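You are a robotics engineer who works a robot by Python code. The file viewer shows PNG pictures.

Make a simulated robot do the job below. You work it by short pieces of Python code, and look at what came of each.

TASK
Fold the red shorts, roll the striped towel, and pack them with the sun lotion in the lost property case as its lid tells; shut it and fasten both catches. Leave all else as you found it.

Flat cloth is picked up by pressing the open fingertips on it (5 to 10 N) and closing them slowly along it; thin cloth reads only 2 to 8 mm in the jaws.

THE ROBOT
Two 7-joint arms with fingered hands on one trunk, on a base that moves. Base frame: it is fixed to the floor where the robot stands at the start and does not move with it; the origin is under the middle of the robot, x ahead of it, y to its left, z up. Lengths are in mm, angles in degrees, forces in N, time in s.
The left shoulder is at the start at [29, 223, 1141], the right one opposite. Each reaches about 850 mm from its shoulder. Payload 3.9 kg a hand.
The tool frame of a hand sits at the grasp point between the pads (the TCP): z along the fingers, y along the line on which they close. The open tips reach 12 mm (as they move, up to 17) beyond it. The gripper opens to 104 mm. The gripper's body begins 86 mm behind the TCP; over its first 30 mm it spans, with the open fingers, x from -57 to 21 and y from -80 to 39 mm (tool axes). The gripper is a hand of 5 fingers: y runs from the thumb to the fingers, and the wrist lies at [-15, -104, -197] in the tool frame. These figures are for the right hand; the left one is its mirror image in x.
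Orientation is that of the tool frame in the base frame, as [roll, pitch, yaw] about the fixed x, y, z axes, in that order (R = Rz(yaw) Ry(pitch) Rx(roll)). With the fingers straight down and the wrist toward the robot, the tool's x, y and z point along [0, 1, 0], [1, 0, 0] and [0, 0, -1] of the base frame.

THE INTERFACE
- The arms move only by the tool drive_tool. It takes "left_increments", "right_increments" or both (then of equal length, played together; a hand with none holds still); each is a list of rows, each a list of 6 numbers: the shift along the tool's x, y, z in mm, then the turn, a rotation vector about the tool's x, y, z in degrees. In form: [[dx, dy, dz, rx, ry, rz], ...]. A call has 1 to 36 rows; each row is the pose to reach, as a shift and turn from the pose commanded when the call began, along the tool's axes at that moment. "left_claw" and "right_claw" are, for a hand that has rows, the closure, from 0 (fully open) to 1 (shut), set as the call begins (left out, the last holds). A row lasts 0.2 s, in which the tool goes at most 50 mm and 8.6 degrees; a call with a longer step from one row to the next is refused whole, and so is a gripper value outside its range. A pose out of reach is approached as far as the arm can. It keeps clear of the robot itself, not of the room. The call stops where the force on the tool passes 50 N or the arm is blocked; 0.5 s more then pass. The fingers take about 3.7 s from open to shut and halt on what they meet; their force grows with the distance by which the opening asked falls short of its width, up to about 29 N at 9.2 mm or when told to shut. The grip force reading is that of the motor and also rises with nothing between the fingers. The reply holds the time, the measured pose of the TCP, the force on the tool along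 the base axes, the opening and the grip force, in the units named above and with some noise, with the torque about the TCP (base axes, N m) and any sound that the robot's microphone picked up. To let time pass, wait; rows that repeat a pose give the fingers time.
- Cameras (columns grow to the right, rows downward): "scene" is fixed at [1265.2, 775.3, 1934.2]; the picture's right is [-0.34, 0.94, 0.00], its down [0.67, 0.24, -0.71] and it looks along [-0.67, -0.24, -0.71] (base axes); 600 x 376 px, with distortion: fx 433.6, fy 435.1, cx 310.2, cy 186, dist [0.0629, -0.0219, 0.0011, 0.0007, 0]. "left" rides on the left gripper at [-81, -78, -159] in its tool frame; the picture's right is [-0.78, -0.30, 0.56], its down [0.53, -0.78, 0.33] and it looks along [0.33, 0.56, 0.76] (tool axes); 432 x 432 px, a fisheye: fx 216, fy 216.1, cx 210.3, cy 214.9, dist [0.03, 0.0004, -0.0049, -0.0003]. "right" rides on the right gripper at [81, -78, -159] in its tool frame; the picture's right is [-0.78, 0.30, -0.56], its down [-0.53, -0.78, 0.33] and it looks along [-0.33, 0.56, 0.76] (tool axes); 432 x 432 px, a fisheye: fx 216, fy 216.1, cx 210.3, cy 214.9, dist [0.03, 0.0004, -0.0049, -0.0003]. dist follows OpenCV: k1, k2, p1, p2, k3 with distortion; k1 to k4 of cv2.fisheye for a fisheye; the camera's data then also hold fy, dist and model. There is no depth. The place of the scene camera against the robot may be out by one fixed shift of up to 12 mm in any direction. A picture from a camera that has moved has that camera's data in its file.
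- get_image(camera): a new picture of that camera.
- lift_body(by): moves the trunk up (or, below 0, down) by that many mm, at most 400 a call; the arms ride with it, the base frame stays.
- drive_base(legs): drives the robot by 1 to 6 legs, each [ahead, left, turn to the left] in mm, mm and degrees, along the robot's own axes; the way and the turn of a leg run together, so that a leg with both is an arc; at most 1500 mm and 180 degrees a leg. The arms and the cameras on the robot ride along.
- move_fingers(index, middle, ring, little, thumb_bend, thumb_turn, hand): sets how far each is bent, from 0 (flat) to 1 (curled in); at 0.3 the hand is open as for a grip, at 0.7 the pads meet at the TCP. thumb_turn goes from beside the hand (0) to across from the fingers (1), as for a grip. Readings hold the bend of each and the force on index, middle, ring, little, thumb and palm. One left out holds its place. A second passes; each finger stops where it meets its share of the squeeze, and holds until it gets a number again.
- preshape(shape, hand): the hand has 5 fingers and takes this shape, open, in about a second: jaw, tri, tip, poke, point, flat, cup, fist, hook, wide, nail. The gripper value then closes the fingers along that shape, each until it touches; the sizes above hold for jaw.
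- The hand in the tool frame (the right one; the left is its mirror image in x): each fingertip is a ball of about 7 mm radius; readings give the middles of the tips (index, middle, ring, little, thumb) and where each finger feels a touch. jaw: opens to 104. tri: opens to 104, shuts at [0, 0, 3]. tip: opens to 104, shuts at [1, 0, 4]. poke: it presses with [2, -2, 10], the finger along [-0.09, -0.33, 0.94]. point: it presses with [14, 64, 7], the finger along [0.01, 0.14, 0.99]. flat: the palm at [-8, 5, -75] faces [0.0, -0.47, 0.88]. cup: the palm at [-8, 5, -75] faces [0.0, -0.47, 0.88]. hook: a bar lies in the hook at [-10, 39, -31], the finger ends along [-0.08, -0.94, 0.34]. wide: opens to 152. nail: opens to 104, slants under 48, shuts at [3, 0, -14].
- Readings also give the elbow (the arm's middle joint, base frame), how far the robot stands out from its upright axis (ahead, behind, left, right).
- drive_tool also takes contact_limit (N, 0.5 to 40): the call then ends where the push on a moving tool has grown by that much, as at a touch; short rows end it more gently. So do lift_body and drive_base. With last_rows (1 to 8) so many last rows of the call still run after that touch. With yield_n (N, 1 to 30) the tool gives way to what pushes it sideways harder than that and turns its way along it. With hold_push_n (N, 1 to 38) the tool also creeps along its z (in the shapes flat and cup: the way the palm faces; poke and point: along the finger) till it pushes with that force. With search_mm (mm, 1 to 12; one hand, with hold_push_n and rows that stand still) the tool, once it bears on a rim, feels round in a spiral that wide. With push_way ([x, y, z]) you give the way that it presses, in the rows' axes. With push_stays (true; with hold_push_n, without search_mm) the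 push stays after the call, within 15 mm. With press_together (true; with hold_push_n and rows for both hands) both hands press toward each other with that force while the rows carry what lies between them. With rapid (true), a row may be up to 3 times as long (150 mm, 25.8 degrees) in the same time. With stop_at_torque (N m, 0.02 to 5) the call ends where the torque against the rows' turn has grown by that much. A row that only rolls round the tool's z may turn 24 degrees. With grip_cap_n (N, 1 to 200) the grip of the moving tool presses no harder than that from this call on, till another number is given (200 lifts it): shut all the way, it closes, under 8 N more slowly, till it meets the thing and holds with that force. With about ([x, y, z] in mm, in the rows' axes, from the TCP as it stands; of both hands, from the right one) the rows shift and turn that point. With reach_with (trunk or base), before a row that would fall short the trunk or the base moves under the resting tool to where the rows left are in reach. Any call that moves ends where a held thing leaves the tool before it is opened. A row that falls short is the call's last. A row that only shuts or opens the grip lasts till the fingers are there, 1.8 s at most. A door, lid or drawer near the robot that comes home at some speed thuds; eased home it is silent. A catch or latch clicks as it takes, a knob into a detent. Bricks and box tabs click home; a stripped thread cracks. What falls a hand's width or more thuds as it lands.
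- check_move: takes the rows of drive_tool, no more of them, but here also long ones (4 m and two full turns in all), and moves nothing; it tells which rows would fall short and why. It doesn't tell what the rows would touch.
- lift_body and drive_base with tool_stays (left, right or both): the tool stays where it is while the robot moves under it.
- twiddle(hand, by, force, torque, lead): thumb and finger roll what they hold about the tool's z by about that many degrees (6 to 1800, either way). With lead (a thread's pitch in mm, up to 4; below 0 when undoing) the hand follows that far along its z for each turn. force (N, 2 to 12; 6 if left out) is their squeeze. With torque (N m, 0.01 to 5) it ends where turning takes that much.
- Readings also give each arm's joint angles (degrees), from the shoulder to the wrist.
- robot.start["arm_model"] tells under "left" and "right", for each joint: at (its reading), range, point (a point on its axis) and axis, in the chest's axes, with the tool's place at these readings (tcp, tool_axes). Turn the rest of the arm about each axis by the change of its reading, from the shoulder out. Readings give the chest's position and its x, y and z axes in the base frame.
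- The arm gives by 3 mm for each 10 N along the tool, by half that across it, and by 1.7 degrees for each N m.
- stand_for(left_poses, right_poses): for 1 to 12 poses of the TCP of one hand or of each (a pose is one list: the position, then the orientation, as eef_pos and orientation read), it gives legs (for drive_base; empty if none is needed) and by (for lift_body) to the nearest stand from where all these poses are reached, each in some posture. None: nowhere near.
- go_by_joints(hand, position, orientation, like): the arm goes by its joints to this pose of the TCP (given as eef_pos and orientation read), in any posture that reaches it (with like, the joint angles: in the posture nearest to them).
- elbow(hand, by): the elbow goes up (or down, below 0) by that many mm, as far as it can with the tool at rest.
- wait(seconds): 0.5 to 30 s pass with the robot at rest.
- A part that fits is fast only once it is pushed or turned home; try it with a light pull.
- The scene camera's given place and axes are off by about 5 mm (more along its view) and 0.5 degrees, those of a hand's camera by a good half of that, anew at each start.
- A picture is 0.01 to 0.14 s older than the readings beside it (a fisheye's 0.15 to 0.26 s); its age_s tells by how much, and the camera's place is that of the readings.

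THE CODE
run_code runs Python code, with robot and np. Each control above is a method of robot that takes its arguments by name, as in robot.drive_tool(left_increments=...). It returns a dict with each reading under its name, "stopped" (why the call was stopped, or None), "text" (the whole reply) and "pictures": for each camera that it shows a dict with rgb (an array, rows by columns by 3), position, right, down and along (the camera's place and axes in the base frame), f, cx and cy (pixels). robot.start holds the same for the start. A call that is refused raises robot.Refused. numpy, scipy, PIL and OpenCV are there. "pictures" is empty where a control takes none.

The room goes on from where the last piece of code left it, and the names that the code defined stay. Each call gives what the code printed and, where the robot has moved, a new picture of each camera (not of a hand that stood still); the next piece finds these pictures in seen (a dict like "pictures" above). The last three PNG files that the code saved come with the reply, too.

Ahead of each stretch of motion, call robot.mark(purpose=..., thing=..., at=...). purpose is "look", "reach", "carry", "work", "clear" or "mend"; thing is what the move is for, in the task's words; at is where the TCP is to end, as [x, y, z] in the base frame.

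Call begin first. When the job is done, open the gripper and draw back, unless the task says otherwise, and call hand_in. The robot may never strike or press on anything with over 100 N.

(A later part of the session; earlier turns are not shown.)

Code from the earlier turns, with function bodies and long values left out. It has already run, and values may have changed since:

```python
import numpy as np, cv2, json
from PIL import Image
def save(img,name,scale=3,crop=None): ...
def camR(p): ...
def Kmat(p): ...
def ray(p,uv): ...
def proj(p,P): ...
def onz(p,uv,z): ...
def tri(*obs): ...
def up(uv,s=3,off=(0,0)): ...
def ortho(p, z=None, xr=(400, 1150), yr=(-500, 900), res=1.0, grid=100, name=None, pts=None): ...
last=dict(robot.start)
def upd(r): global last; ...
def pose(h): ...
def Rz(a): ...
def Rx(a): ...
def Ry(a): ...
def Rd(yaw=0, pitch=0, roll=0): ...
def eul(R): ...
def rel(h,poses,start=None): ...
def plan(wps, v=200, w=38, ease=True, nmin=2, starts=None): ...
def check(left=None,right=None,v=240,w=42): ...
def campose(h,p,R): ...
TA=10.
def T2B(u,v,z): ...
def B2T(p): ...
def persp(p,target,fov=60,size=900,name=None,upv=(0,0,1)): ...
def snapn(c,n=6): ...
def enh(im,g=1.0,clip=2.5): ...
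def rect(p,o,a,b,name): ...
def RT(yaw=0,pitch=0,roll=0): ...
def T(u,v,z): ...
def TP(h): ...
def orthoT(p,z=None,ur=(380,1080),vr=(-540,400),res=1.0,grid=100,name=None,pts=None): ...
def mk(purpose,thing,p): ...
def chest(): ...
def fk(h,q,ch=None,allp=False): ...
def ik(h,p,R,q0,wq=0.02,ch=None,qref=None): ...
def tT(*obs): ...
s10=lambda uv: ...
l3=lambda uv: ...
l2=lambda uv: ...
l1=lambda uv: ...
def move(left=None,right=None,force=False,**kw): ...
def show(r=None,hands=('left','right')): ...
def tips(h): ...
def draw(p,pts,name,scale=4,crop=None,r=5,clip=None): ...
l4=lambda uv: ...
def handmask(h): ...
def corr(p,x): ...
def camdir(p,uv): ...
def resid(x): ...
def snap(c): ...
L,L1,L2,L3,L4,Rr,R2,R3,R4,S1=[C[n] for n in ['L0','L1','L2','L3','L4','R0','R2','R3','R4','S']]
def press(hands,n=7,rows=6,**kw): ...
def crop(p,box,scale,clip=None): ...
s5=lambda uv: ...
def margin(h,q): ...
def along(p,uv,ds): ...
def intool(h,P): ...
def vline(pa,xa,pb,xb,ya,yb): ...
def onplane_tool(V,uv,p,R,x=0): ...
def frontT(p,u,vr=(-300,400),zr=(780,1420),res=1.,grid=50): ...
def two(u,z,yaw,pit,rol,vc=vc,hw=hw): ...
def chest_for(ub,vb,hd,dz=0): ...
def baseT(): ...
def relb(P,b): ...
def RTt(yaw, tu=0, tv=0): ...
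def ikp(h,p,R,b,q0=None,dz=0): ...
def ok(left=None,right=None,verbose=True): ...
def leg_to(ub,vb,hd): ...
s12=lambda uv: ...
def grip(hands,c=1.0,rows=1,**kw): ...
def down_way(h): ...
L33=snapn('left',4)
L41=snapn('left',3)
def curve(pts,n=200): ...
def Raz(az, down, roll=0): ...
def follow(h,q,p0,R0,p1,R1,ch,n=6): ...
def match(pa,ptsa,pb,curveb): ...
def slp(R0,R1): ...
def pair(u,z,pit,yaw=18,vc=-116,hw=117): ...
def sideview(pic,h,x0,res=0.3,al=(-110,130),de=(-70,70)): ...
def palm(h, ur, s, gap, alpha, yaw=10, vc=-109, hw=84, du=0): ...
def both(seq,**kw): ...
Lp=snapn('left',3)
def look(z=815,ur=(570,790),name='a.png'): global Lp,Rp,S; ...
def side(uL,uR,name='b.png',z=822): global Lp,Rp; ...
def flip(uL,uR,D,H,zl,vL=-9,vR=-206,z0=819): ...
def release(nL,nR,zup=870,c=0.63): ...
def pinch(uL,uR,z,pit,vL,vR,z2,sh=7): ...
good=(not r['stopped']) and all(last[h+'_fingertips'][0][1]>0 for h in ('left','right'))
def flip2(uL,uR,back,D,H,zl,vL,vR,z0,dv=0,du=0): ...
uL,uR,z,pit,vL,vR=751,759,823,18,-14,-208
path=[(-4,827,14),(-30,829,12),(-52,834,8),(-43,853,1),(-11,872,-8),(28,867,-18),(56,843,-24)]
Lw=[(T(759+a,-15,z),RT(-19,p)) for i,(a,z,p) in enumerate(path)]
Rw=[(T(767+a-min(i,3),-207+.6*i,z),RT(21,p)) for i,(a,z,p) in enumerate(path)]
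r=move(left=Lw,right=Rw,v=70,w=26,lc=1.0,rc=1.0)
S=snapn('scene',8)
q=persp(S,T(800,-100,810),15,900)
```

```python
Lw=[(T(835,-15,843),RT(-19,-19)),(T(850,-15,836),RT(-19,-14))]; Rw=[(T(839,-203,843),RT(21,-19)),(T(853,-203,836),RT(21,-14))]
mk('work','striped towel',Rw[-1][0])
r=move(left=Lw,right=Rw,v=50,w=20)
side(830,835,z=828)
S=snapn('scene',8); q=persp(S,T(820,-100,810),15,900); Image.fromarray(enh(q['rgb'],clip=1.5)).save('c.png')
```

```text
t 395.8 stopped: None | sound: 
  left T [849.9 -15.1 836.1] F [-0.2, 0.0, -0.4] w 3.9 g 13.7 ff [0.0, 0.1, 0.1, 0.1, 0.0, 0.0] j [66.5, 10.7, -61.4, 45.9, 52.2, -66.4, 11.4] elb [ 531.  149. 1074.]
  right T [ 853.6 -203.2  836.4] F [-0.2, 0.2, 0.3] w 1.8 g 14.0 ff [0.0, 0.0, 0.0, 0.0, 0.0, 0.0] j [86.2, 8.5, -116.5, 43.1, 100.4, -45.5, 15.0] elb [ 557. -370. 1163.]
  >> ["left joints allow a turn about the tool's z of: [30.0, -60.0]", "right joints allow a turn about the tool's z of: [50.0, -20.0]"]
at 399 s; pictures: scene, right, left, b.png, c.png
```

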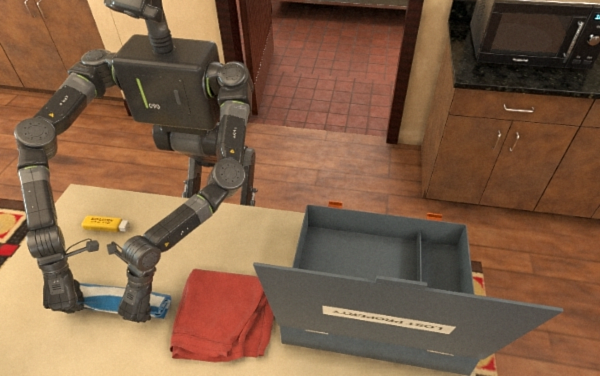

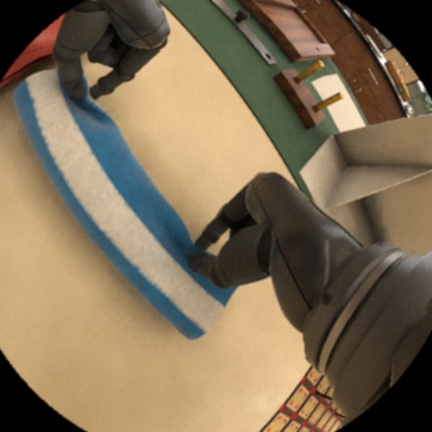

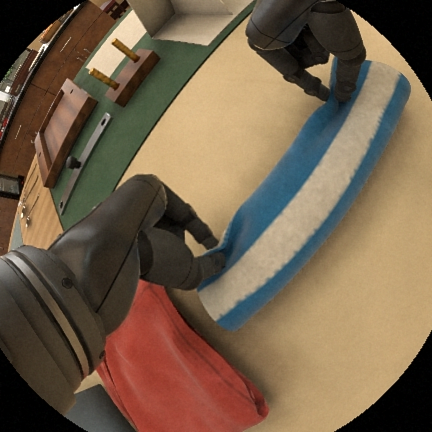

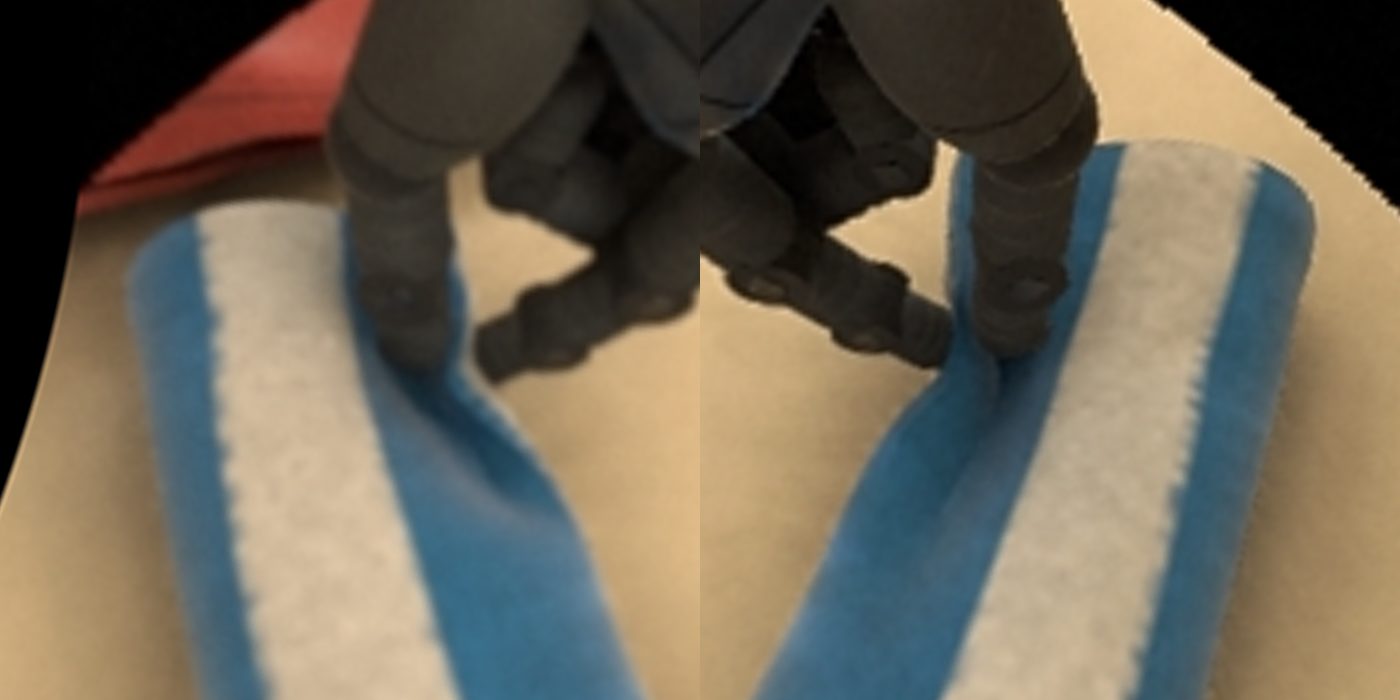

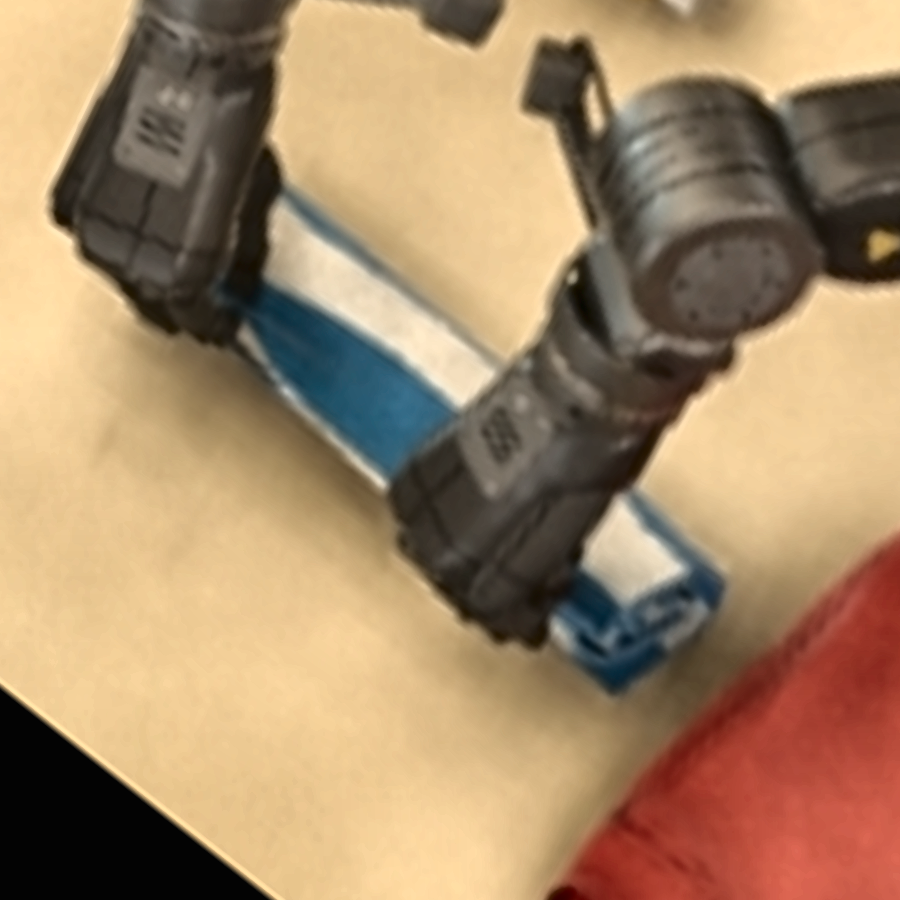

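```python
Lw=[(T(856,-15,838),RT(-19,-13)),(T(859,-15,856),RT(-19,-9)),(T(845,-8,895),RT(-17,0)),(T(810,10,935),RT(-14,0))]
Rw=[(T(859,-203,838),RT(21,-13)),(T(862,-203,856),RT(21,-9)),(T(848,-200,895),RT(19,0)),(T(812,-190,935),RT(16,0))]
mk('clear','striped towel',Rw[-1][0])
r=move(left=Lw,right=Rw,v=60,w=22,lc=0.56,rc=0.56)
look(830,(740,920))
q=persp(S,T(830,-90,810),14,900); Image.fromarray(enh(q['rgb'],clip=1.5)).save('c.png')
save(Lp['rgb'],'b.png',2.4)
```

```text
t 402.2 stopped: None | sound: 
  left T [809.5  11.  934.8] F [0.2, -0.4, -0.1] w 47.4 g 0.1 ff [0.1, 0.0, 0.1, 0.0, 0.0, 0.0] j [62.9, 30.4, -59.0, 87.3, 44.0, -71.3, 34.0] elb [ 493.  257. 1072.]
  right T [ 811.2 -190.3  934.6] F [-0.1, -0.6, 0.4] w 44.7 g 0.0 ff [0.0, 0.0, 0.2, 0.1, 0.0, 0.0] j [103.0, 22.6, -121.0, 83.8, 68.8, -40.8, 61.8] elb [ 537. -450. 1254.]
  >> ["left joints allow a turn about the tool's z of: [90.0, -120.0]", "right joints allow a turn about the tool's z of: [110.0, -20.0]"]
at 402 s; pictures: scene, right, left, a.png, c.png, b.png
```

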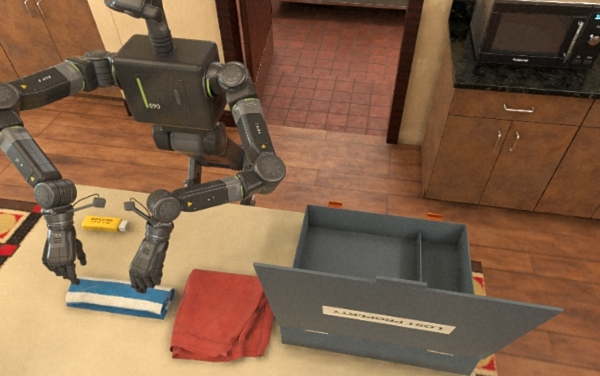

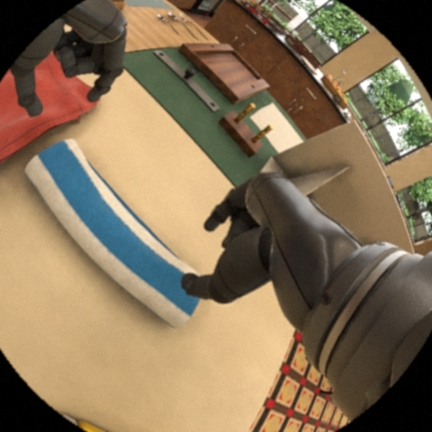

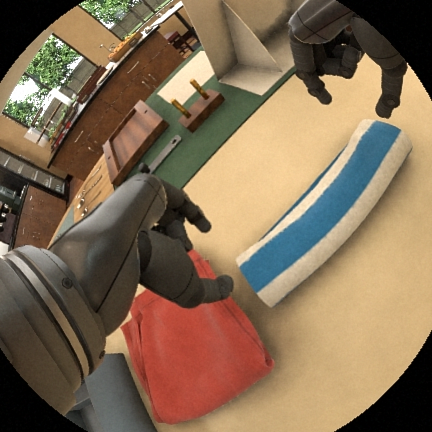

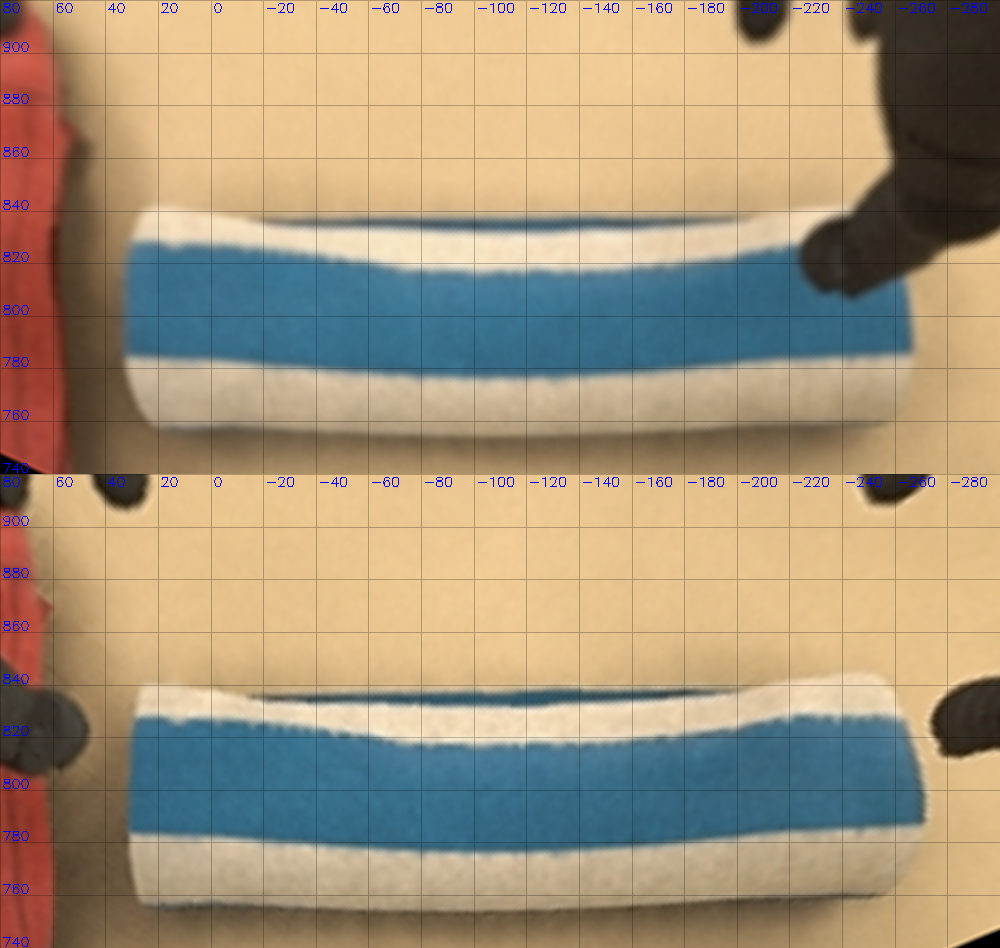

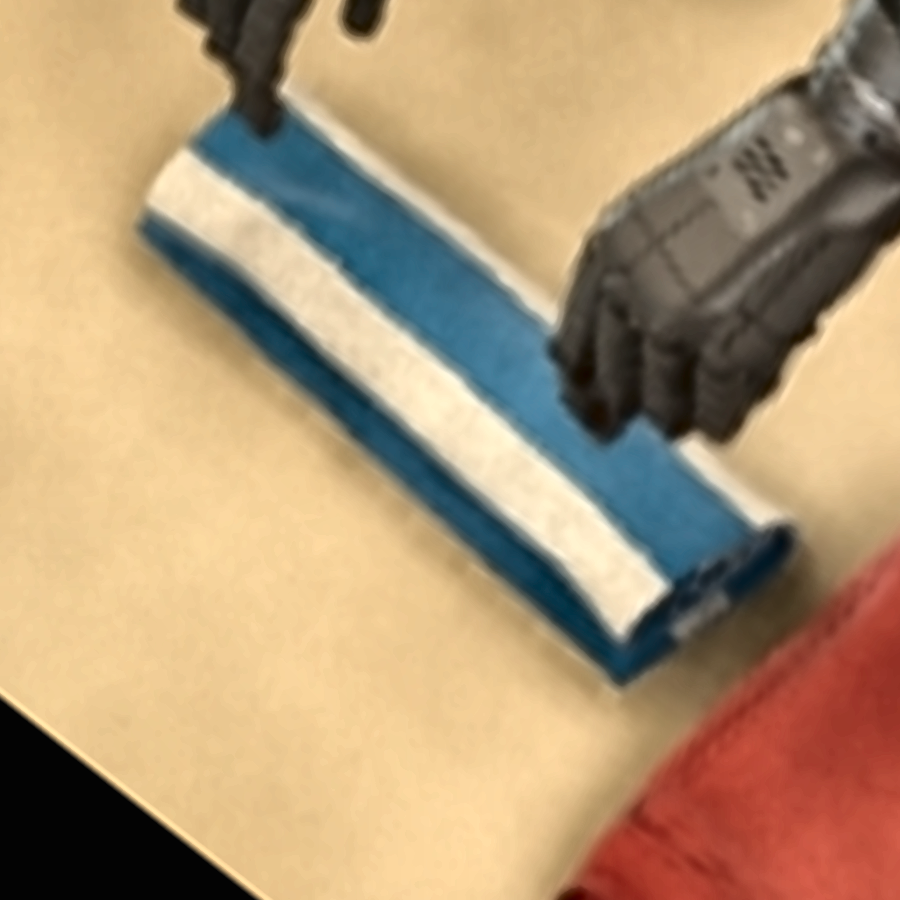

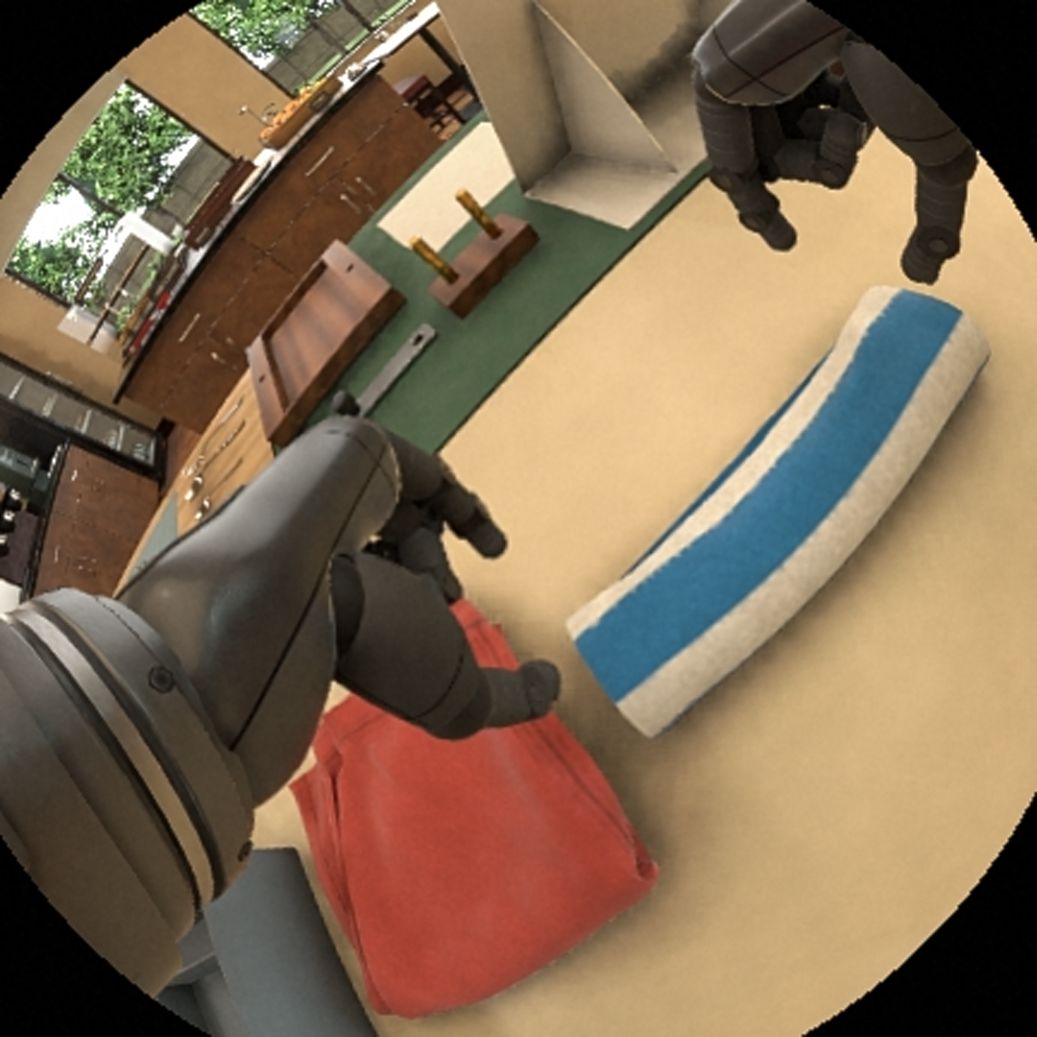

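```python
pics={k:v for k,v in globals().items() if isinstance(v,dict) and 'rgb' in v and 'position' in v and v.get('model')=='fisheye'}
cc=T(660,620,860)
rows=[]
for k,p in pics.items():
    d=cc-p['position']; ang=np.degrees(np.arccos(d@p['along']/np.linalg.norm(d)))
    if ang<50: rows.append((round(np.linalg.norm(d)),k,B2T(p['position']).round().tolist(),round(ang)))
for r_ in sorted(rows)[:25]: print(r_)
S=snapn('scene',20)
qS=persp(S,T(600,620,880),32,1200,upv=tuple(Rz(TA)@np.array([-1,0,0.])))
Image.fromarray(enh(qS['rgb'],clip=3)).save('a.png')
```

```text
(426, 'L33', [440.0, 337.0, 1089.0], 36)
(610, 'L2', [705.0, 92.0, 1163.0], 15)
(610, 'R27', [326.0, 119.0, 960.0], 28)
(610, 'R28', [327.0, 119.0, 963.0], 27)
(638, 'R26', [343.0, 98.0, 1044.0], 23)
(649, 'R36', [361.0, 70.0, 1032.0], 45)
(657, 'R35', [320.0, 65.0, 951.0], 47)
(677, 'R33', [356.0, 61.0, 1091.0], 22)
(697, 'L1', [543.0, 4.0, 1164.0], 12)
(723, 'R32', [340.0, 14.0, 1091.0], 35)
(724, 'R29', [340.0, 13.0, 1090.0], 35)
(819, 'R9', [530.0, -114.0, 1199.0], 8)
(839, 'R14', [457.0, -117.0, 1208.0], 6)
(846, 'R13', [451.0, -123.0, 1207.0], 5)
(884, 'R11', [481.0, -171.0, 1211.0], 8)
(884, 'R12', [481.0, -171.0, 1211.0], 8)
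(895, 'R10', [561.0, -196.0, 1213.0], 5)
(898, 'R8', [579.0, -202.0, 1214.0], 4)
(901, 'R18', [313.0, -207.0, 940.0], 40)
(903, 'R17', [310.0, -208.0, 941.0], 40)
(964, 'R7', [668.0, -283.0, 1198.0], 3)
(1007, 'R6', [679.0, -320.0, 1220.0], 31)
at 402 s; pictures: a.png
```

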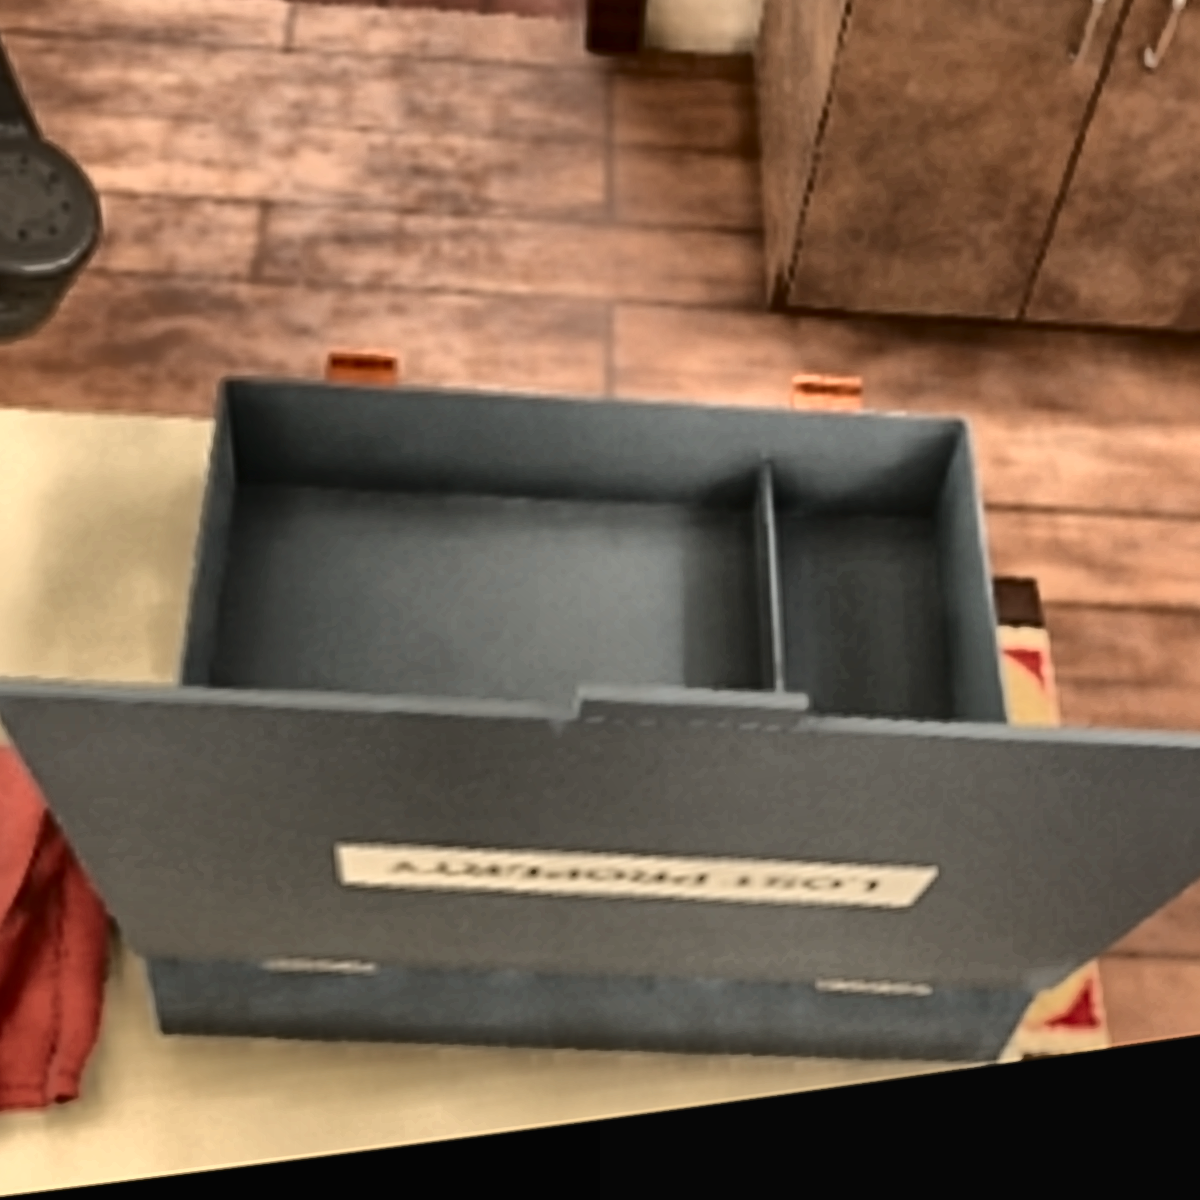

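```python
qA=persp(L33,T(660,620,860),75,1200); qB=persp(L2,T(660,620,860),52,1200)
Image.fromarray(enh(qA['rgb'],clip=3)).save('a.png'); Image.fromarray(enh(qB['rgb'],clip=3)).save('b.png')
if 'L41' in globals(): print(B2T(L41['position'])); qC=persp(L41,T(660,620,860),60,1200); Image.fromarray(enh(qC['rgb'],clip=3)).save('c.png')
```

```text
[ 595.79107619  239.07006458 1143.24042036]
at 402 s; pictures: a.png, b.png, c.png
```

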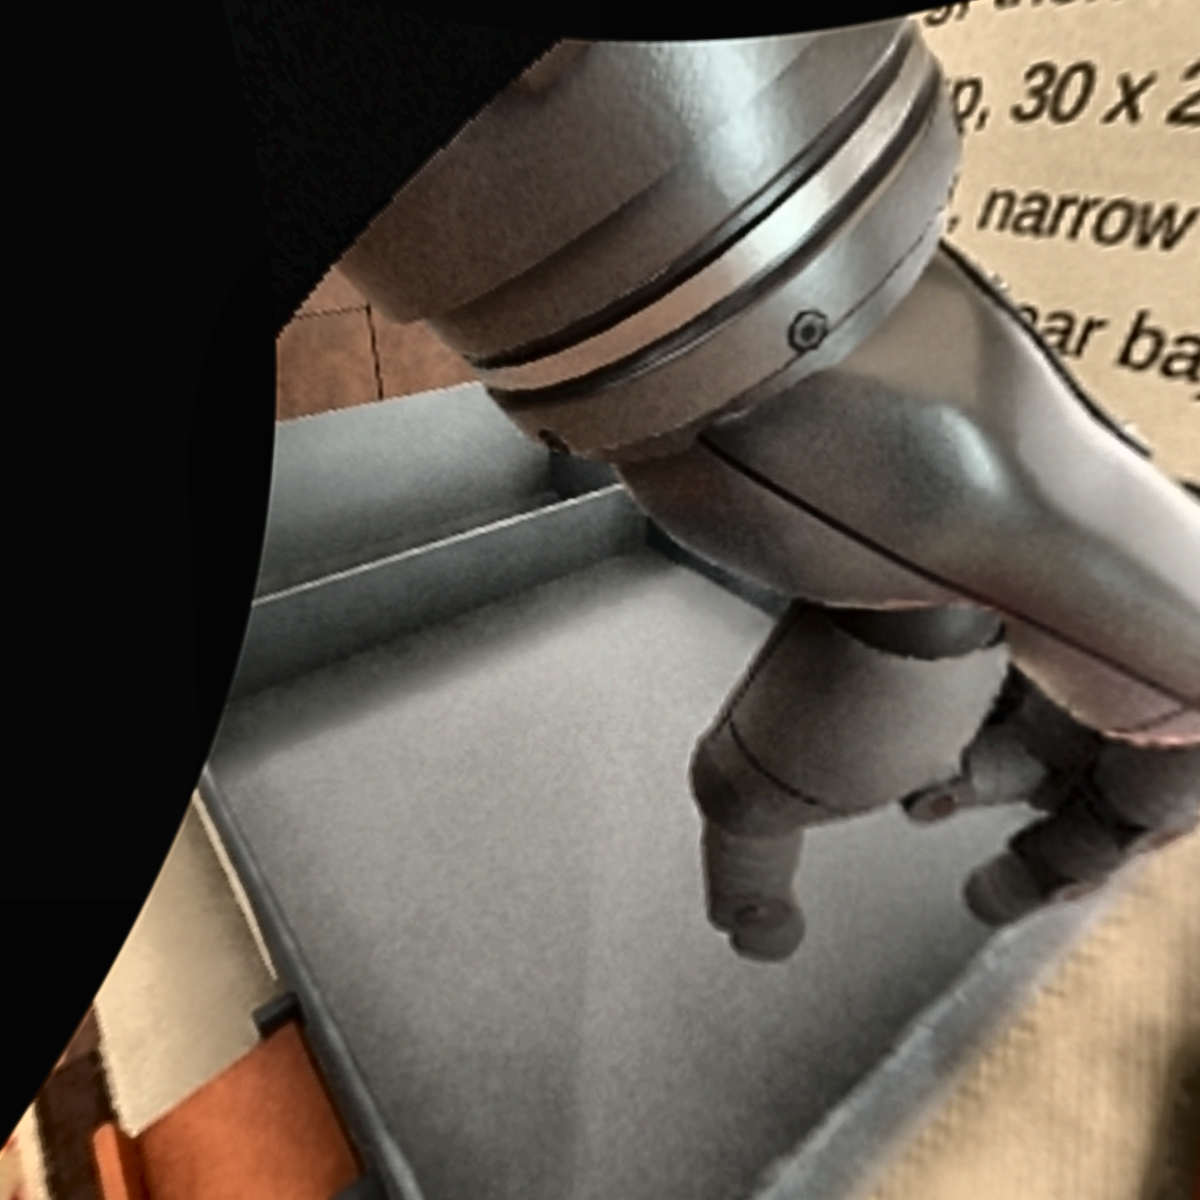

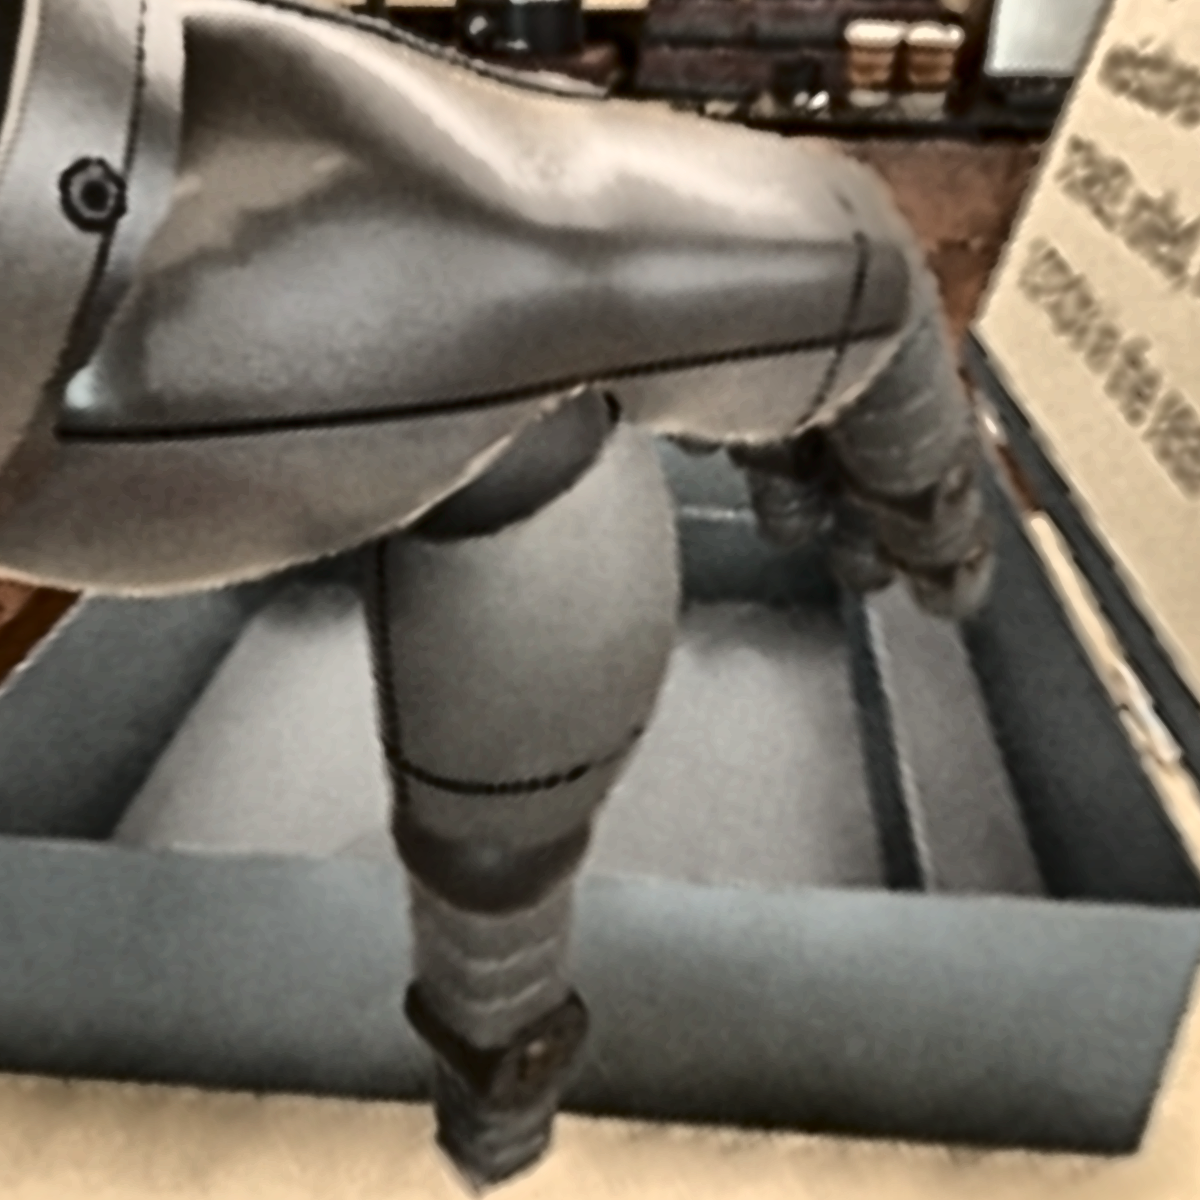

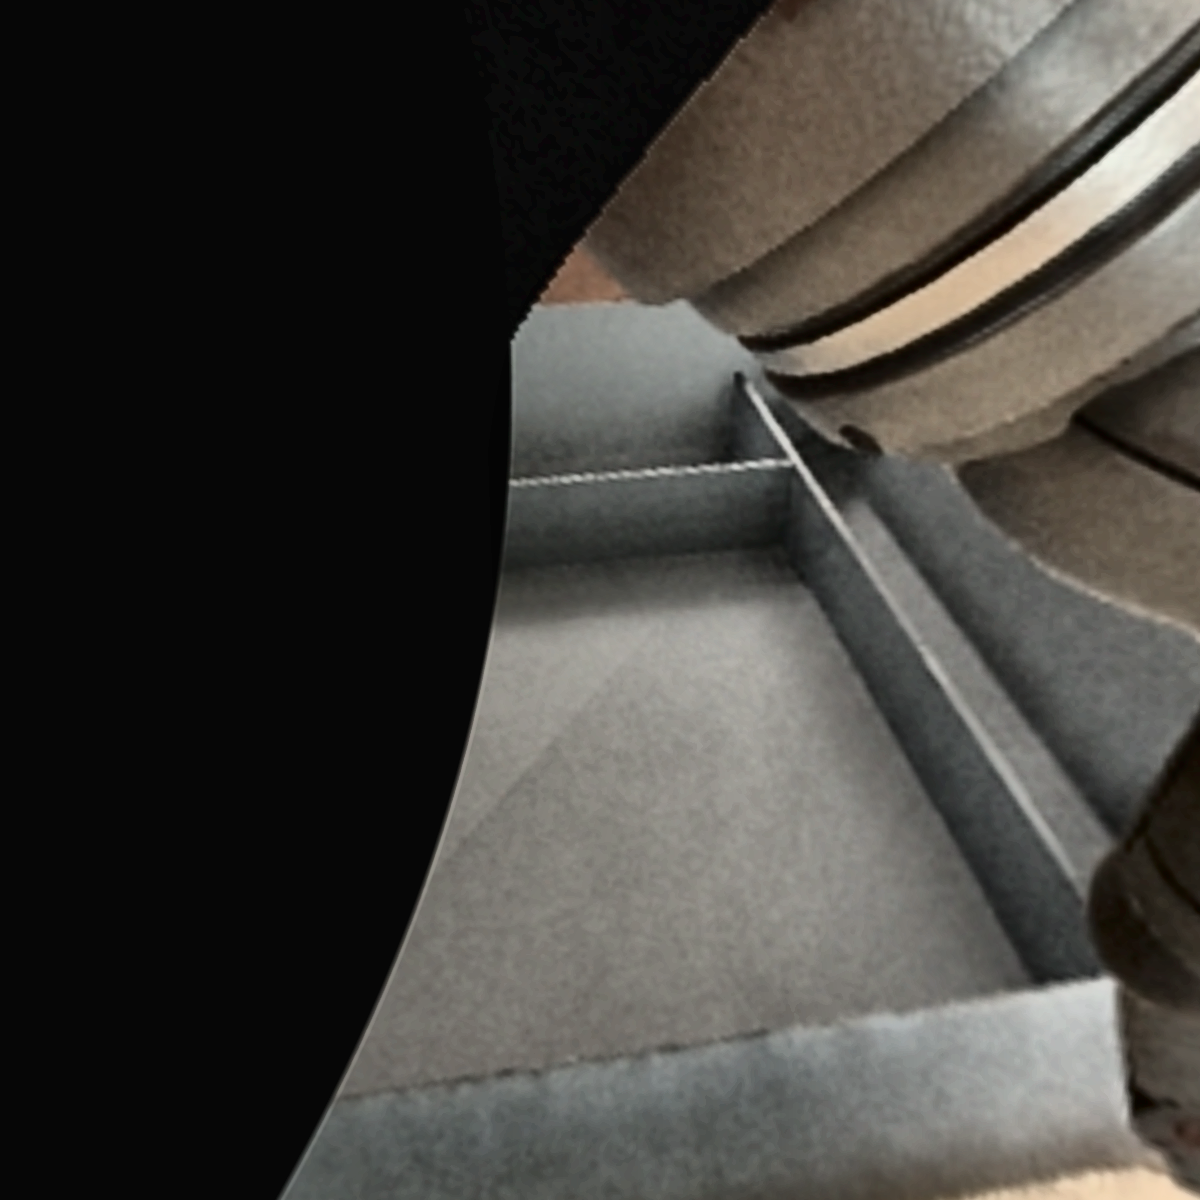

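```python
def rT(p,uv):
    o,d=ray(p,uv); return B2T(o),B2T(d)
def line2(obs,ax):
    # line parallel to table axis ax (0:u,1:v): intersect in the other two coordinates
    keep=[1,2] if ax==0 else [0,2]; A=[];b_=[]
    for p,uv in obs:
        o,d=rT(p,uv); o=o[keep]; d=d[keep]/np.linalg.norm(d[keep]); n=np.array([-d[1],d[0]]); A.append(n); b_.append(n@o)
    x=np.linalg.lstsq(np.array(A),np.array(b_),rcond=None)[0]; return x.round(1),(np.array(A)@x-np.array(b_)).round(1)
print('rear divider top u,z',line2([(qC,(795,460)),(qC,(1080,890)),(qC,(750,385)),(qB,(928,890)),(qB,(868,610))],1))
print('rear divider foot u,z',line2([(qC,(805,580)),(qC,(1030,980)),(qB,(887,885)),(qB,(848,640)),(qA,(780,622)),(qA,(650,553))],1))
print('side divider top v,z',line2([(qC,(520,483)),(qC,(790,462)),(qA,(260,603)),(qA,(615,487)),(qS,(768,470)),(qS,(780,685))],0))
print('side divider foot v,z',line2([(qC,(510,570)),(qC,(780,548)),(qA,(235,700)),(qA,(645,550)),(qS,(758,520)),(qS,(765,680))],0))
print('left wall top',line2([(qC,(540,303)),(qA,(280,422)),(qA,(480,383)),(qS,(966,430)),(qS,(1003,715))],0))
print('right wall top inner',line2([(qC,(340,1098)),(qC,(1100,978)),(qB,(10,838)),(qB,(1190,908)),(qS,(228,385)),(qS,(186,680))],0))
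print('front wall top inner',line2([(qA,(212,770)),(qA,(412,1175)),(qB,(80,598)),(qS,(240,382)),(qS,(955,422))],1))
print('front wall foot inner',line2([(qB,(112,835)),(qB,(245,630)),(qS,(240,484)),(qS,(930,510))],1))
print('rear wall foot inner',line2([(qB,(1047,893)),(qB,(962,630)),(qC,(865,505)),(qC,(1120,840))],1))
for nm,uv,z in (('FR top',(224,379),895),('FL top',(966,420),895),('FR floor',(236,484),806),('FL floor',(936,511),806),('RR out foot',(160,1033),801.5),('RL out foot',(998,1061),801.5)):
    print(nm,B2T(onz(qS,uv,z)).round())
```

```text
rear divider top u,z (array([791.9, 860. ]), array([ 0.8,  0.8, -1.6, -0.3,  0.3]))
rear divider foot u,z (array([793.9, 797.7]), array([-0.3,  0.6,  0.6, -0.8, -2.1,  2. ]))
side divider top v,z (array([735.3, 857.4]), array([-1.1, -0.2,  0.4,  0.9, -0.4,  0.4]))
side divider foot v,z (array([736., 799.]), array([-2. ,  0.2, -2. ,  3.9, -0.8,  0.7]))
left wall top (array([859.1, 910. ]), array([-2.4, -0.1,  2.5, -0.6,  0.6]))
right wall top inner (array([375.5, 904.1]), array([ 0.2,  0.4, -0.4, -0.1, -0.2, -0. ]))
front wall top inner (array([453.5, 904.4]), array([-0. ,  0.4,  4.7, -0.3, -4.6]))
front wall foot inner (array([454.9, 802.9]), array([ 0.1, -0.1, -1.6,  1.5]))
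rear wall foot inner (array([858.3, 802.4]), array([ 0.3, -0.4,  2.1, -2.1]))
FR top [443. 371. 895.]
FL top [449. 865. 895.]
FR floor [460. 374. 806.]
FL floor [456. 862. 806.]
RR out foot [865. 372. 802.]
RL out foot [867. 860. 802.]
at 402 s; pictures: none, as the robot has not moved
```

```python
dv=300
Lw=[(T(690,268-dv,915),RT(-22,6))]; Rw=[(T(690,88-dv,915),RT(22,6))]
mk('reach','red shorts',T(700,88,822))
r=move(left=Lw,right=Rw,v=160,quiet=True)
b0=baseT(); r=upd(robot.drive_base(legs=[leg_to(212,b0[1]+dv,0)])); print(r['stopped'],baseT())
for h in ('left','right'): r=upd(robot.preshape(shape='tri',hand=h))
show(r)
Rp=snapn('right',4); Lp=snapn('left',4); S=snapn('scene',8)
o1=orthoT(Rp,825,(640,980),(20,400),0.5,20); o2=orthoT(Lp,825,(640,980),(20,400),0.5,20)
Image.fromarray(enh(np.hstack([o2,o1]),clip=2.5)).save('a.png')
save(enh(Lp['rgb'],clip=2),'b.png',2.4); save(enh(Rp['rgb'],clip=2),'c.png',2.4)
print(last['left_fingertips'],last['right_fingertips'])
```

```text
None (np.float64(213.8), np.float64(178.1), 0.3)
t 408.4 stopped: None | sound: 
  left T [686.8 268.4 915.4] F [-0.1, -0.2, -0.4] w 102.9 g 0.1 ff [0.1, 0.0, 0.0, 0.1, 0.0, 0.1] j [52.9, 38.0, -62.7, 116.0, 32.7, -73.2, 46.9] elb [ 444.  593. 1040.]
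  right T [687.8  89.5 915.6] F [0.1, 0.2, 0.2] w 92.1 g 0.0 ff [0.0, 0.0, 0.0, 0.1, 0.0, 0.0] j [102.1, 38.3, -122.5, 116.4, 36.9, -46.8, 84.3] elb [ 497. -230. 1240.]
[[-7.9, 57.1, 2.8], [9.0, 59.3, 3.6], [24.9, -6.8, -56.6], [35.9, -7.9, -62.0], [-0.7, -59.6, 1.9]] [[8.0, 57.3, 3.8], [-8.3, 52.4, 3.9], [-24.9, -7.3, -55.4], [-36.0, -7.8, -61.9], [-0.1, -59.3, 1.6]]
at 415 s; pictures: scene, right, left, a.png, b.png, c.png
```

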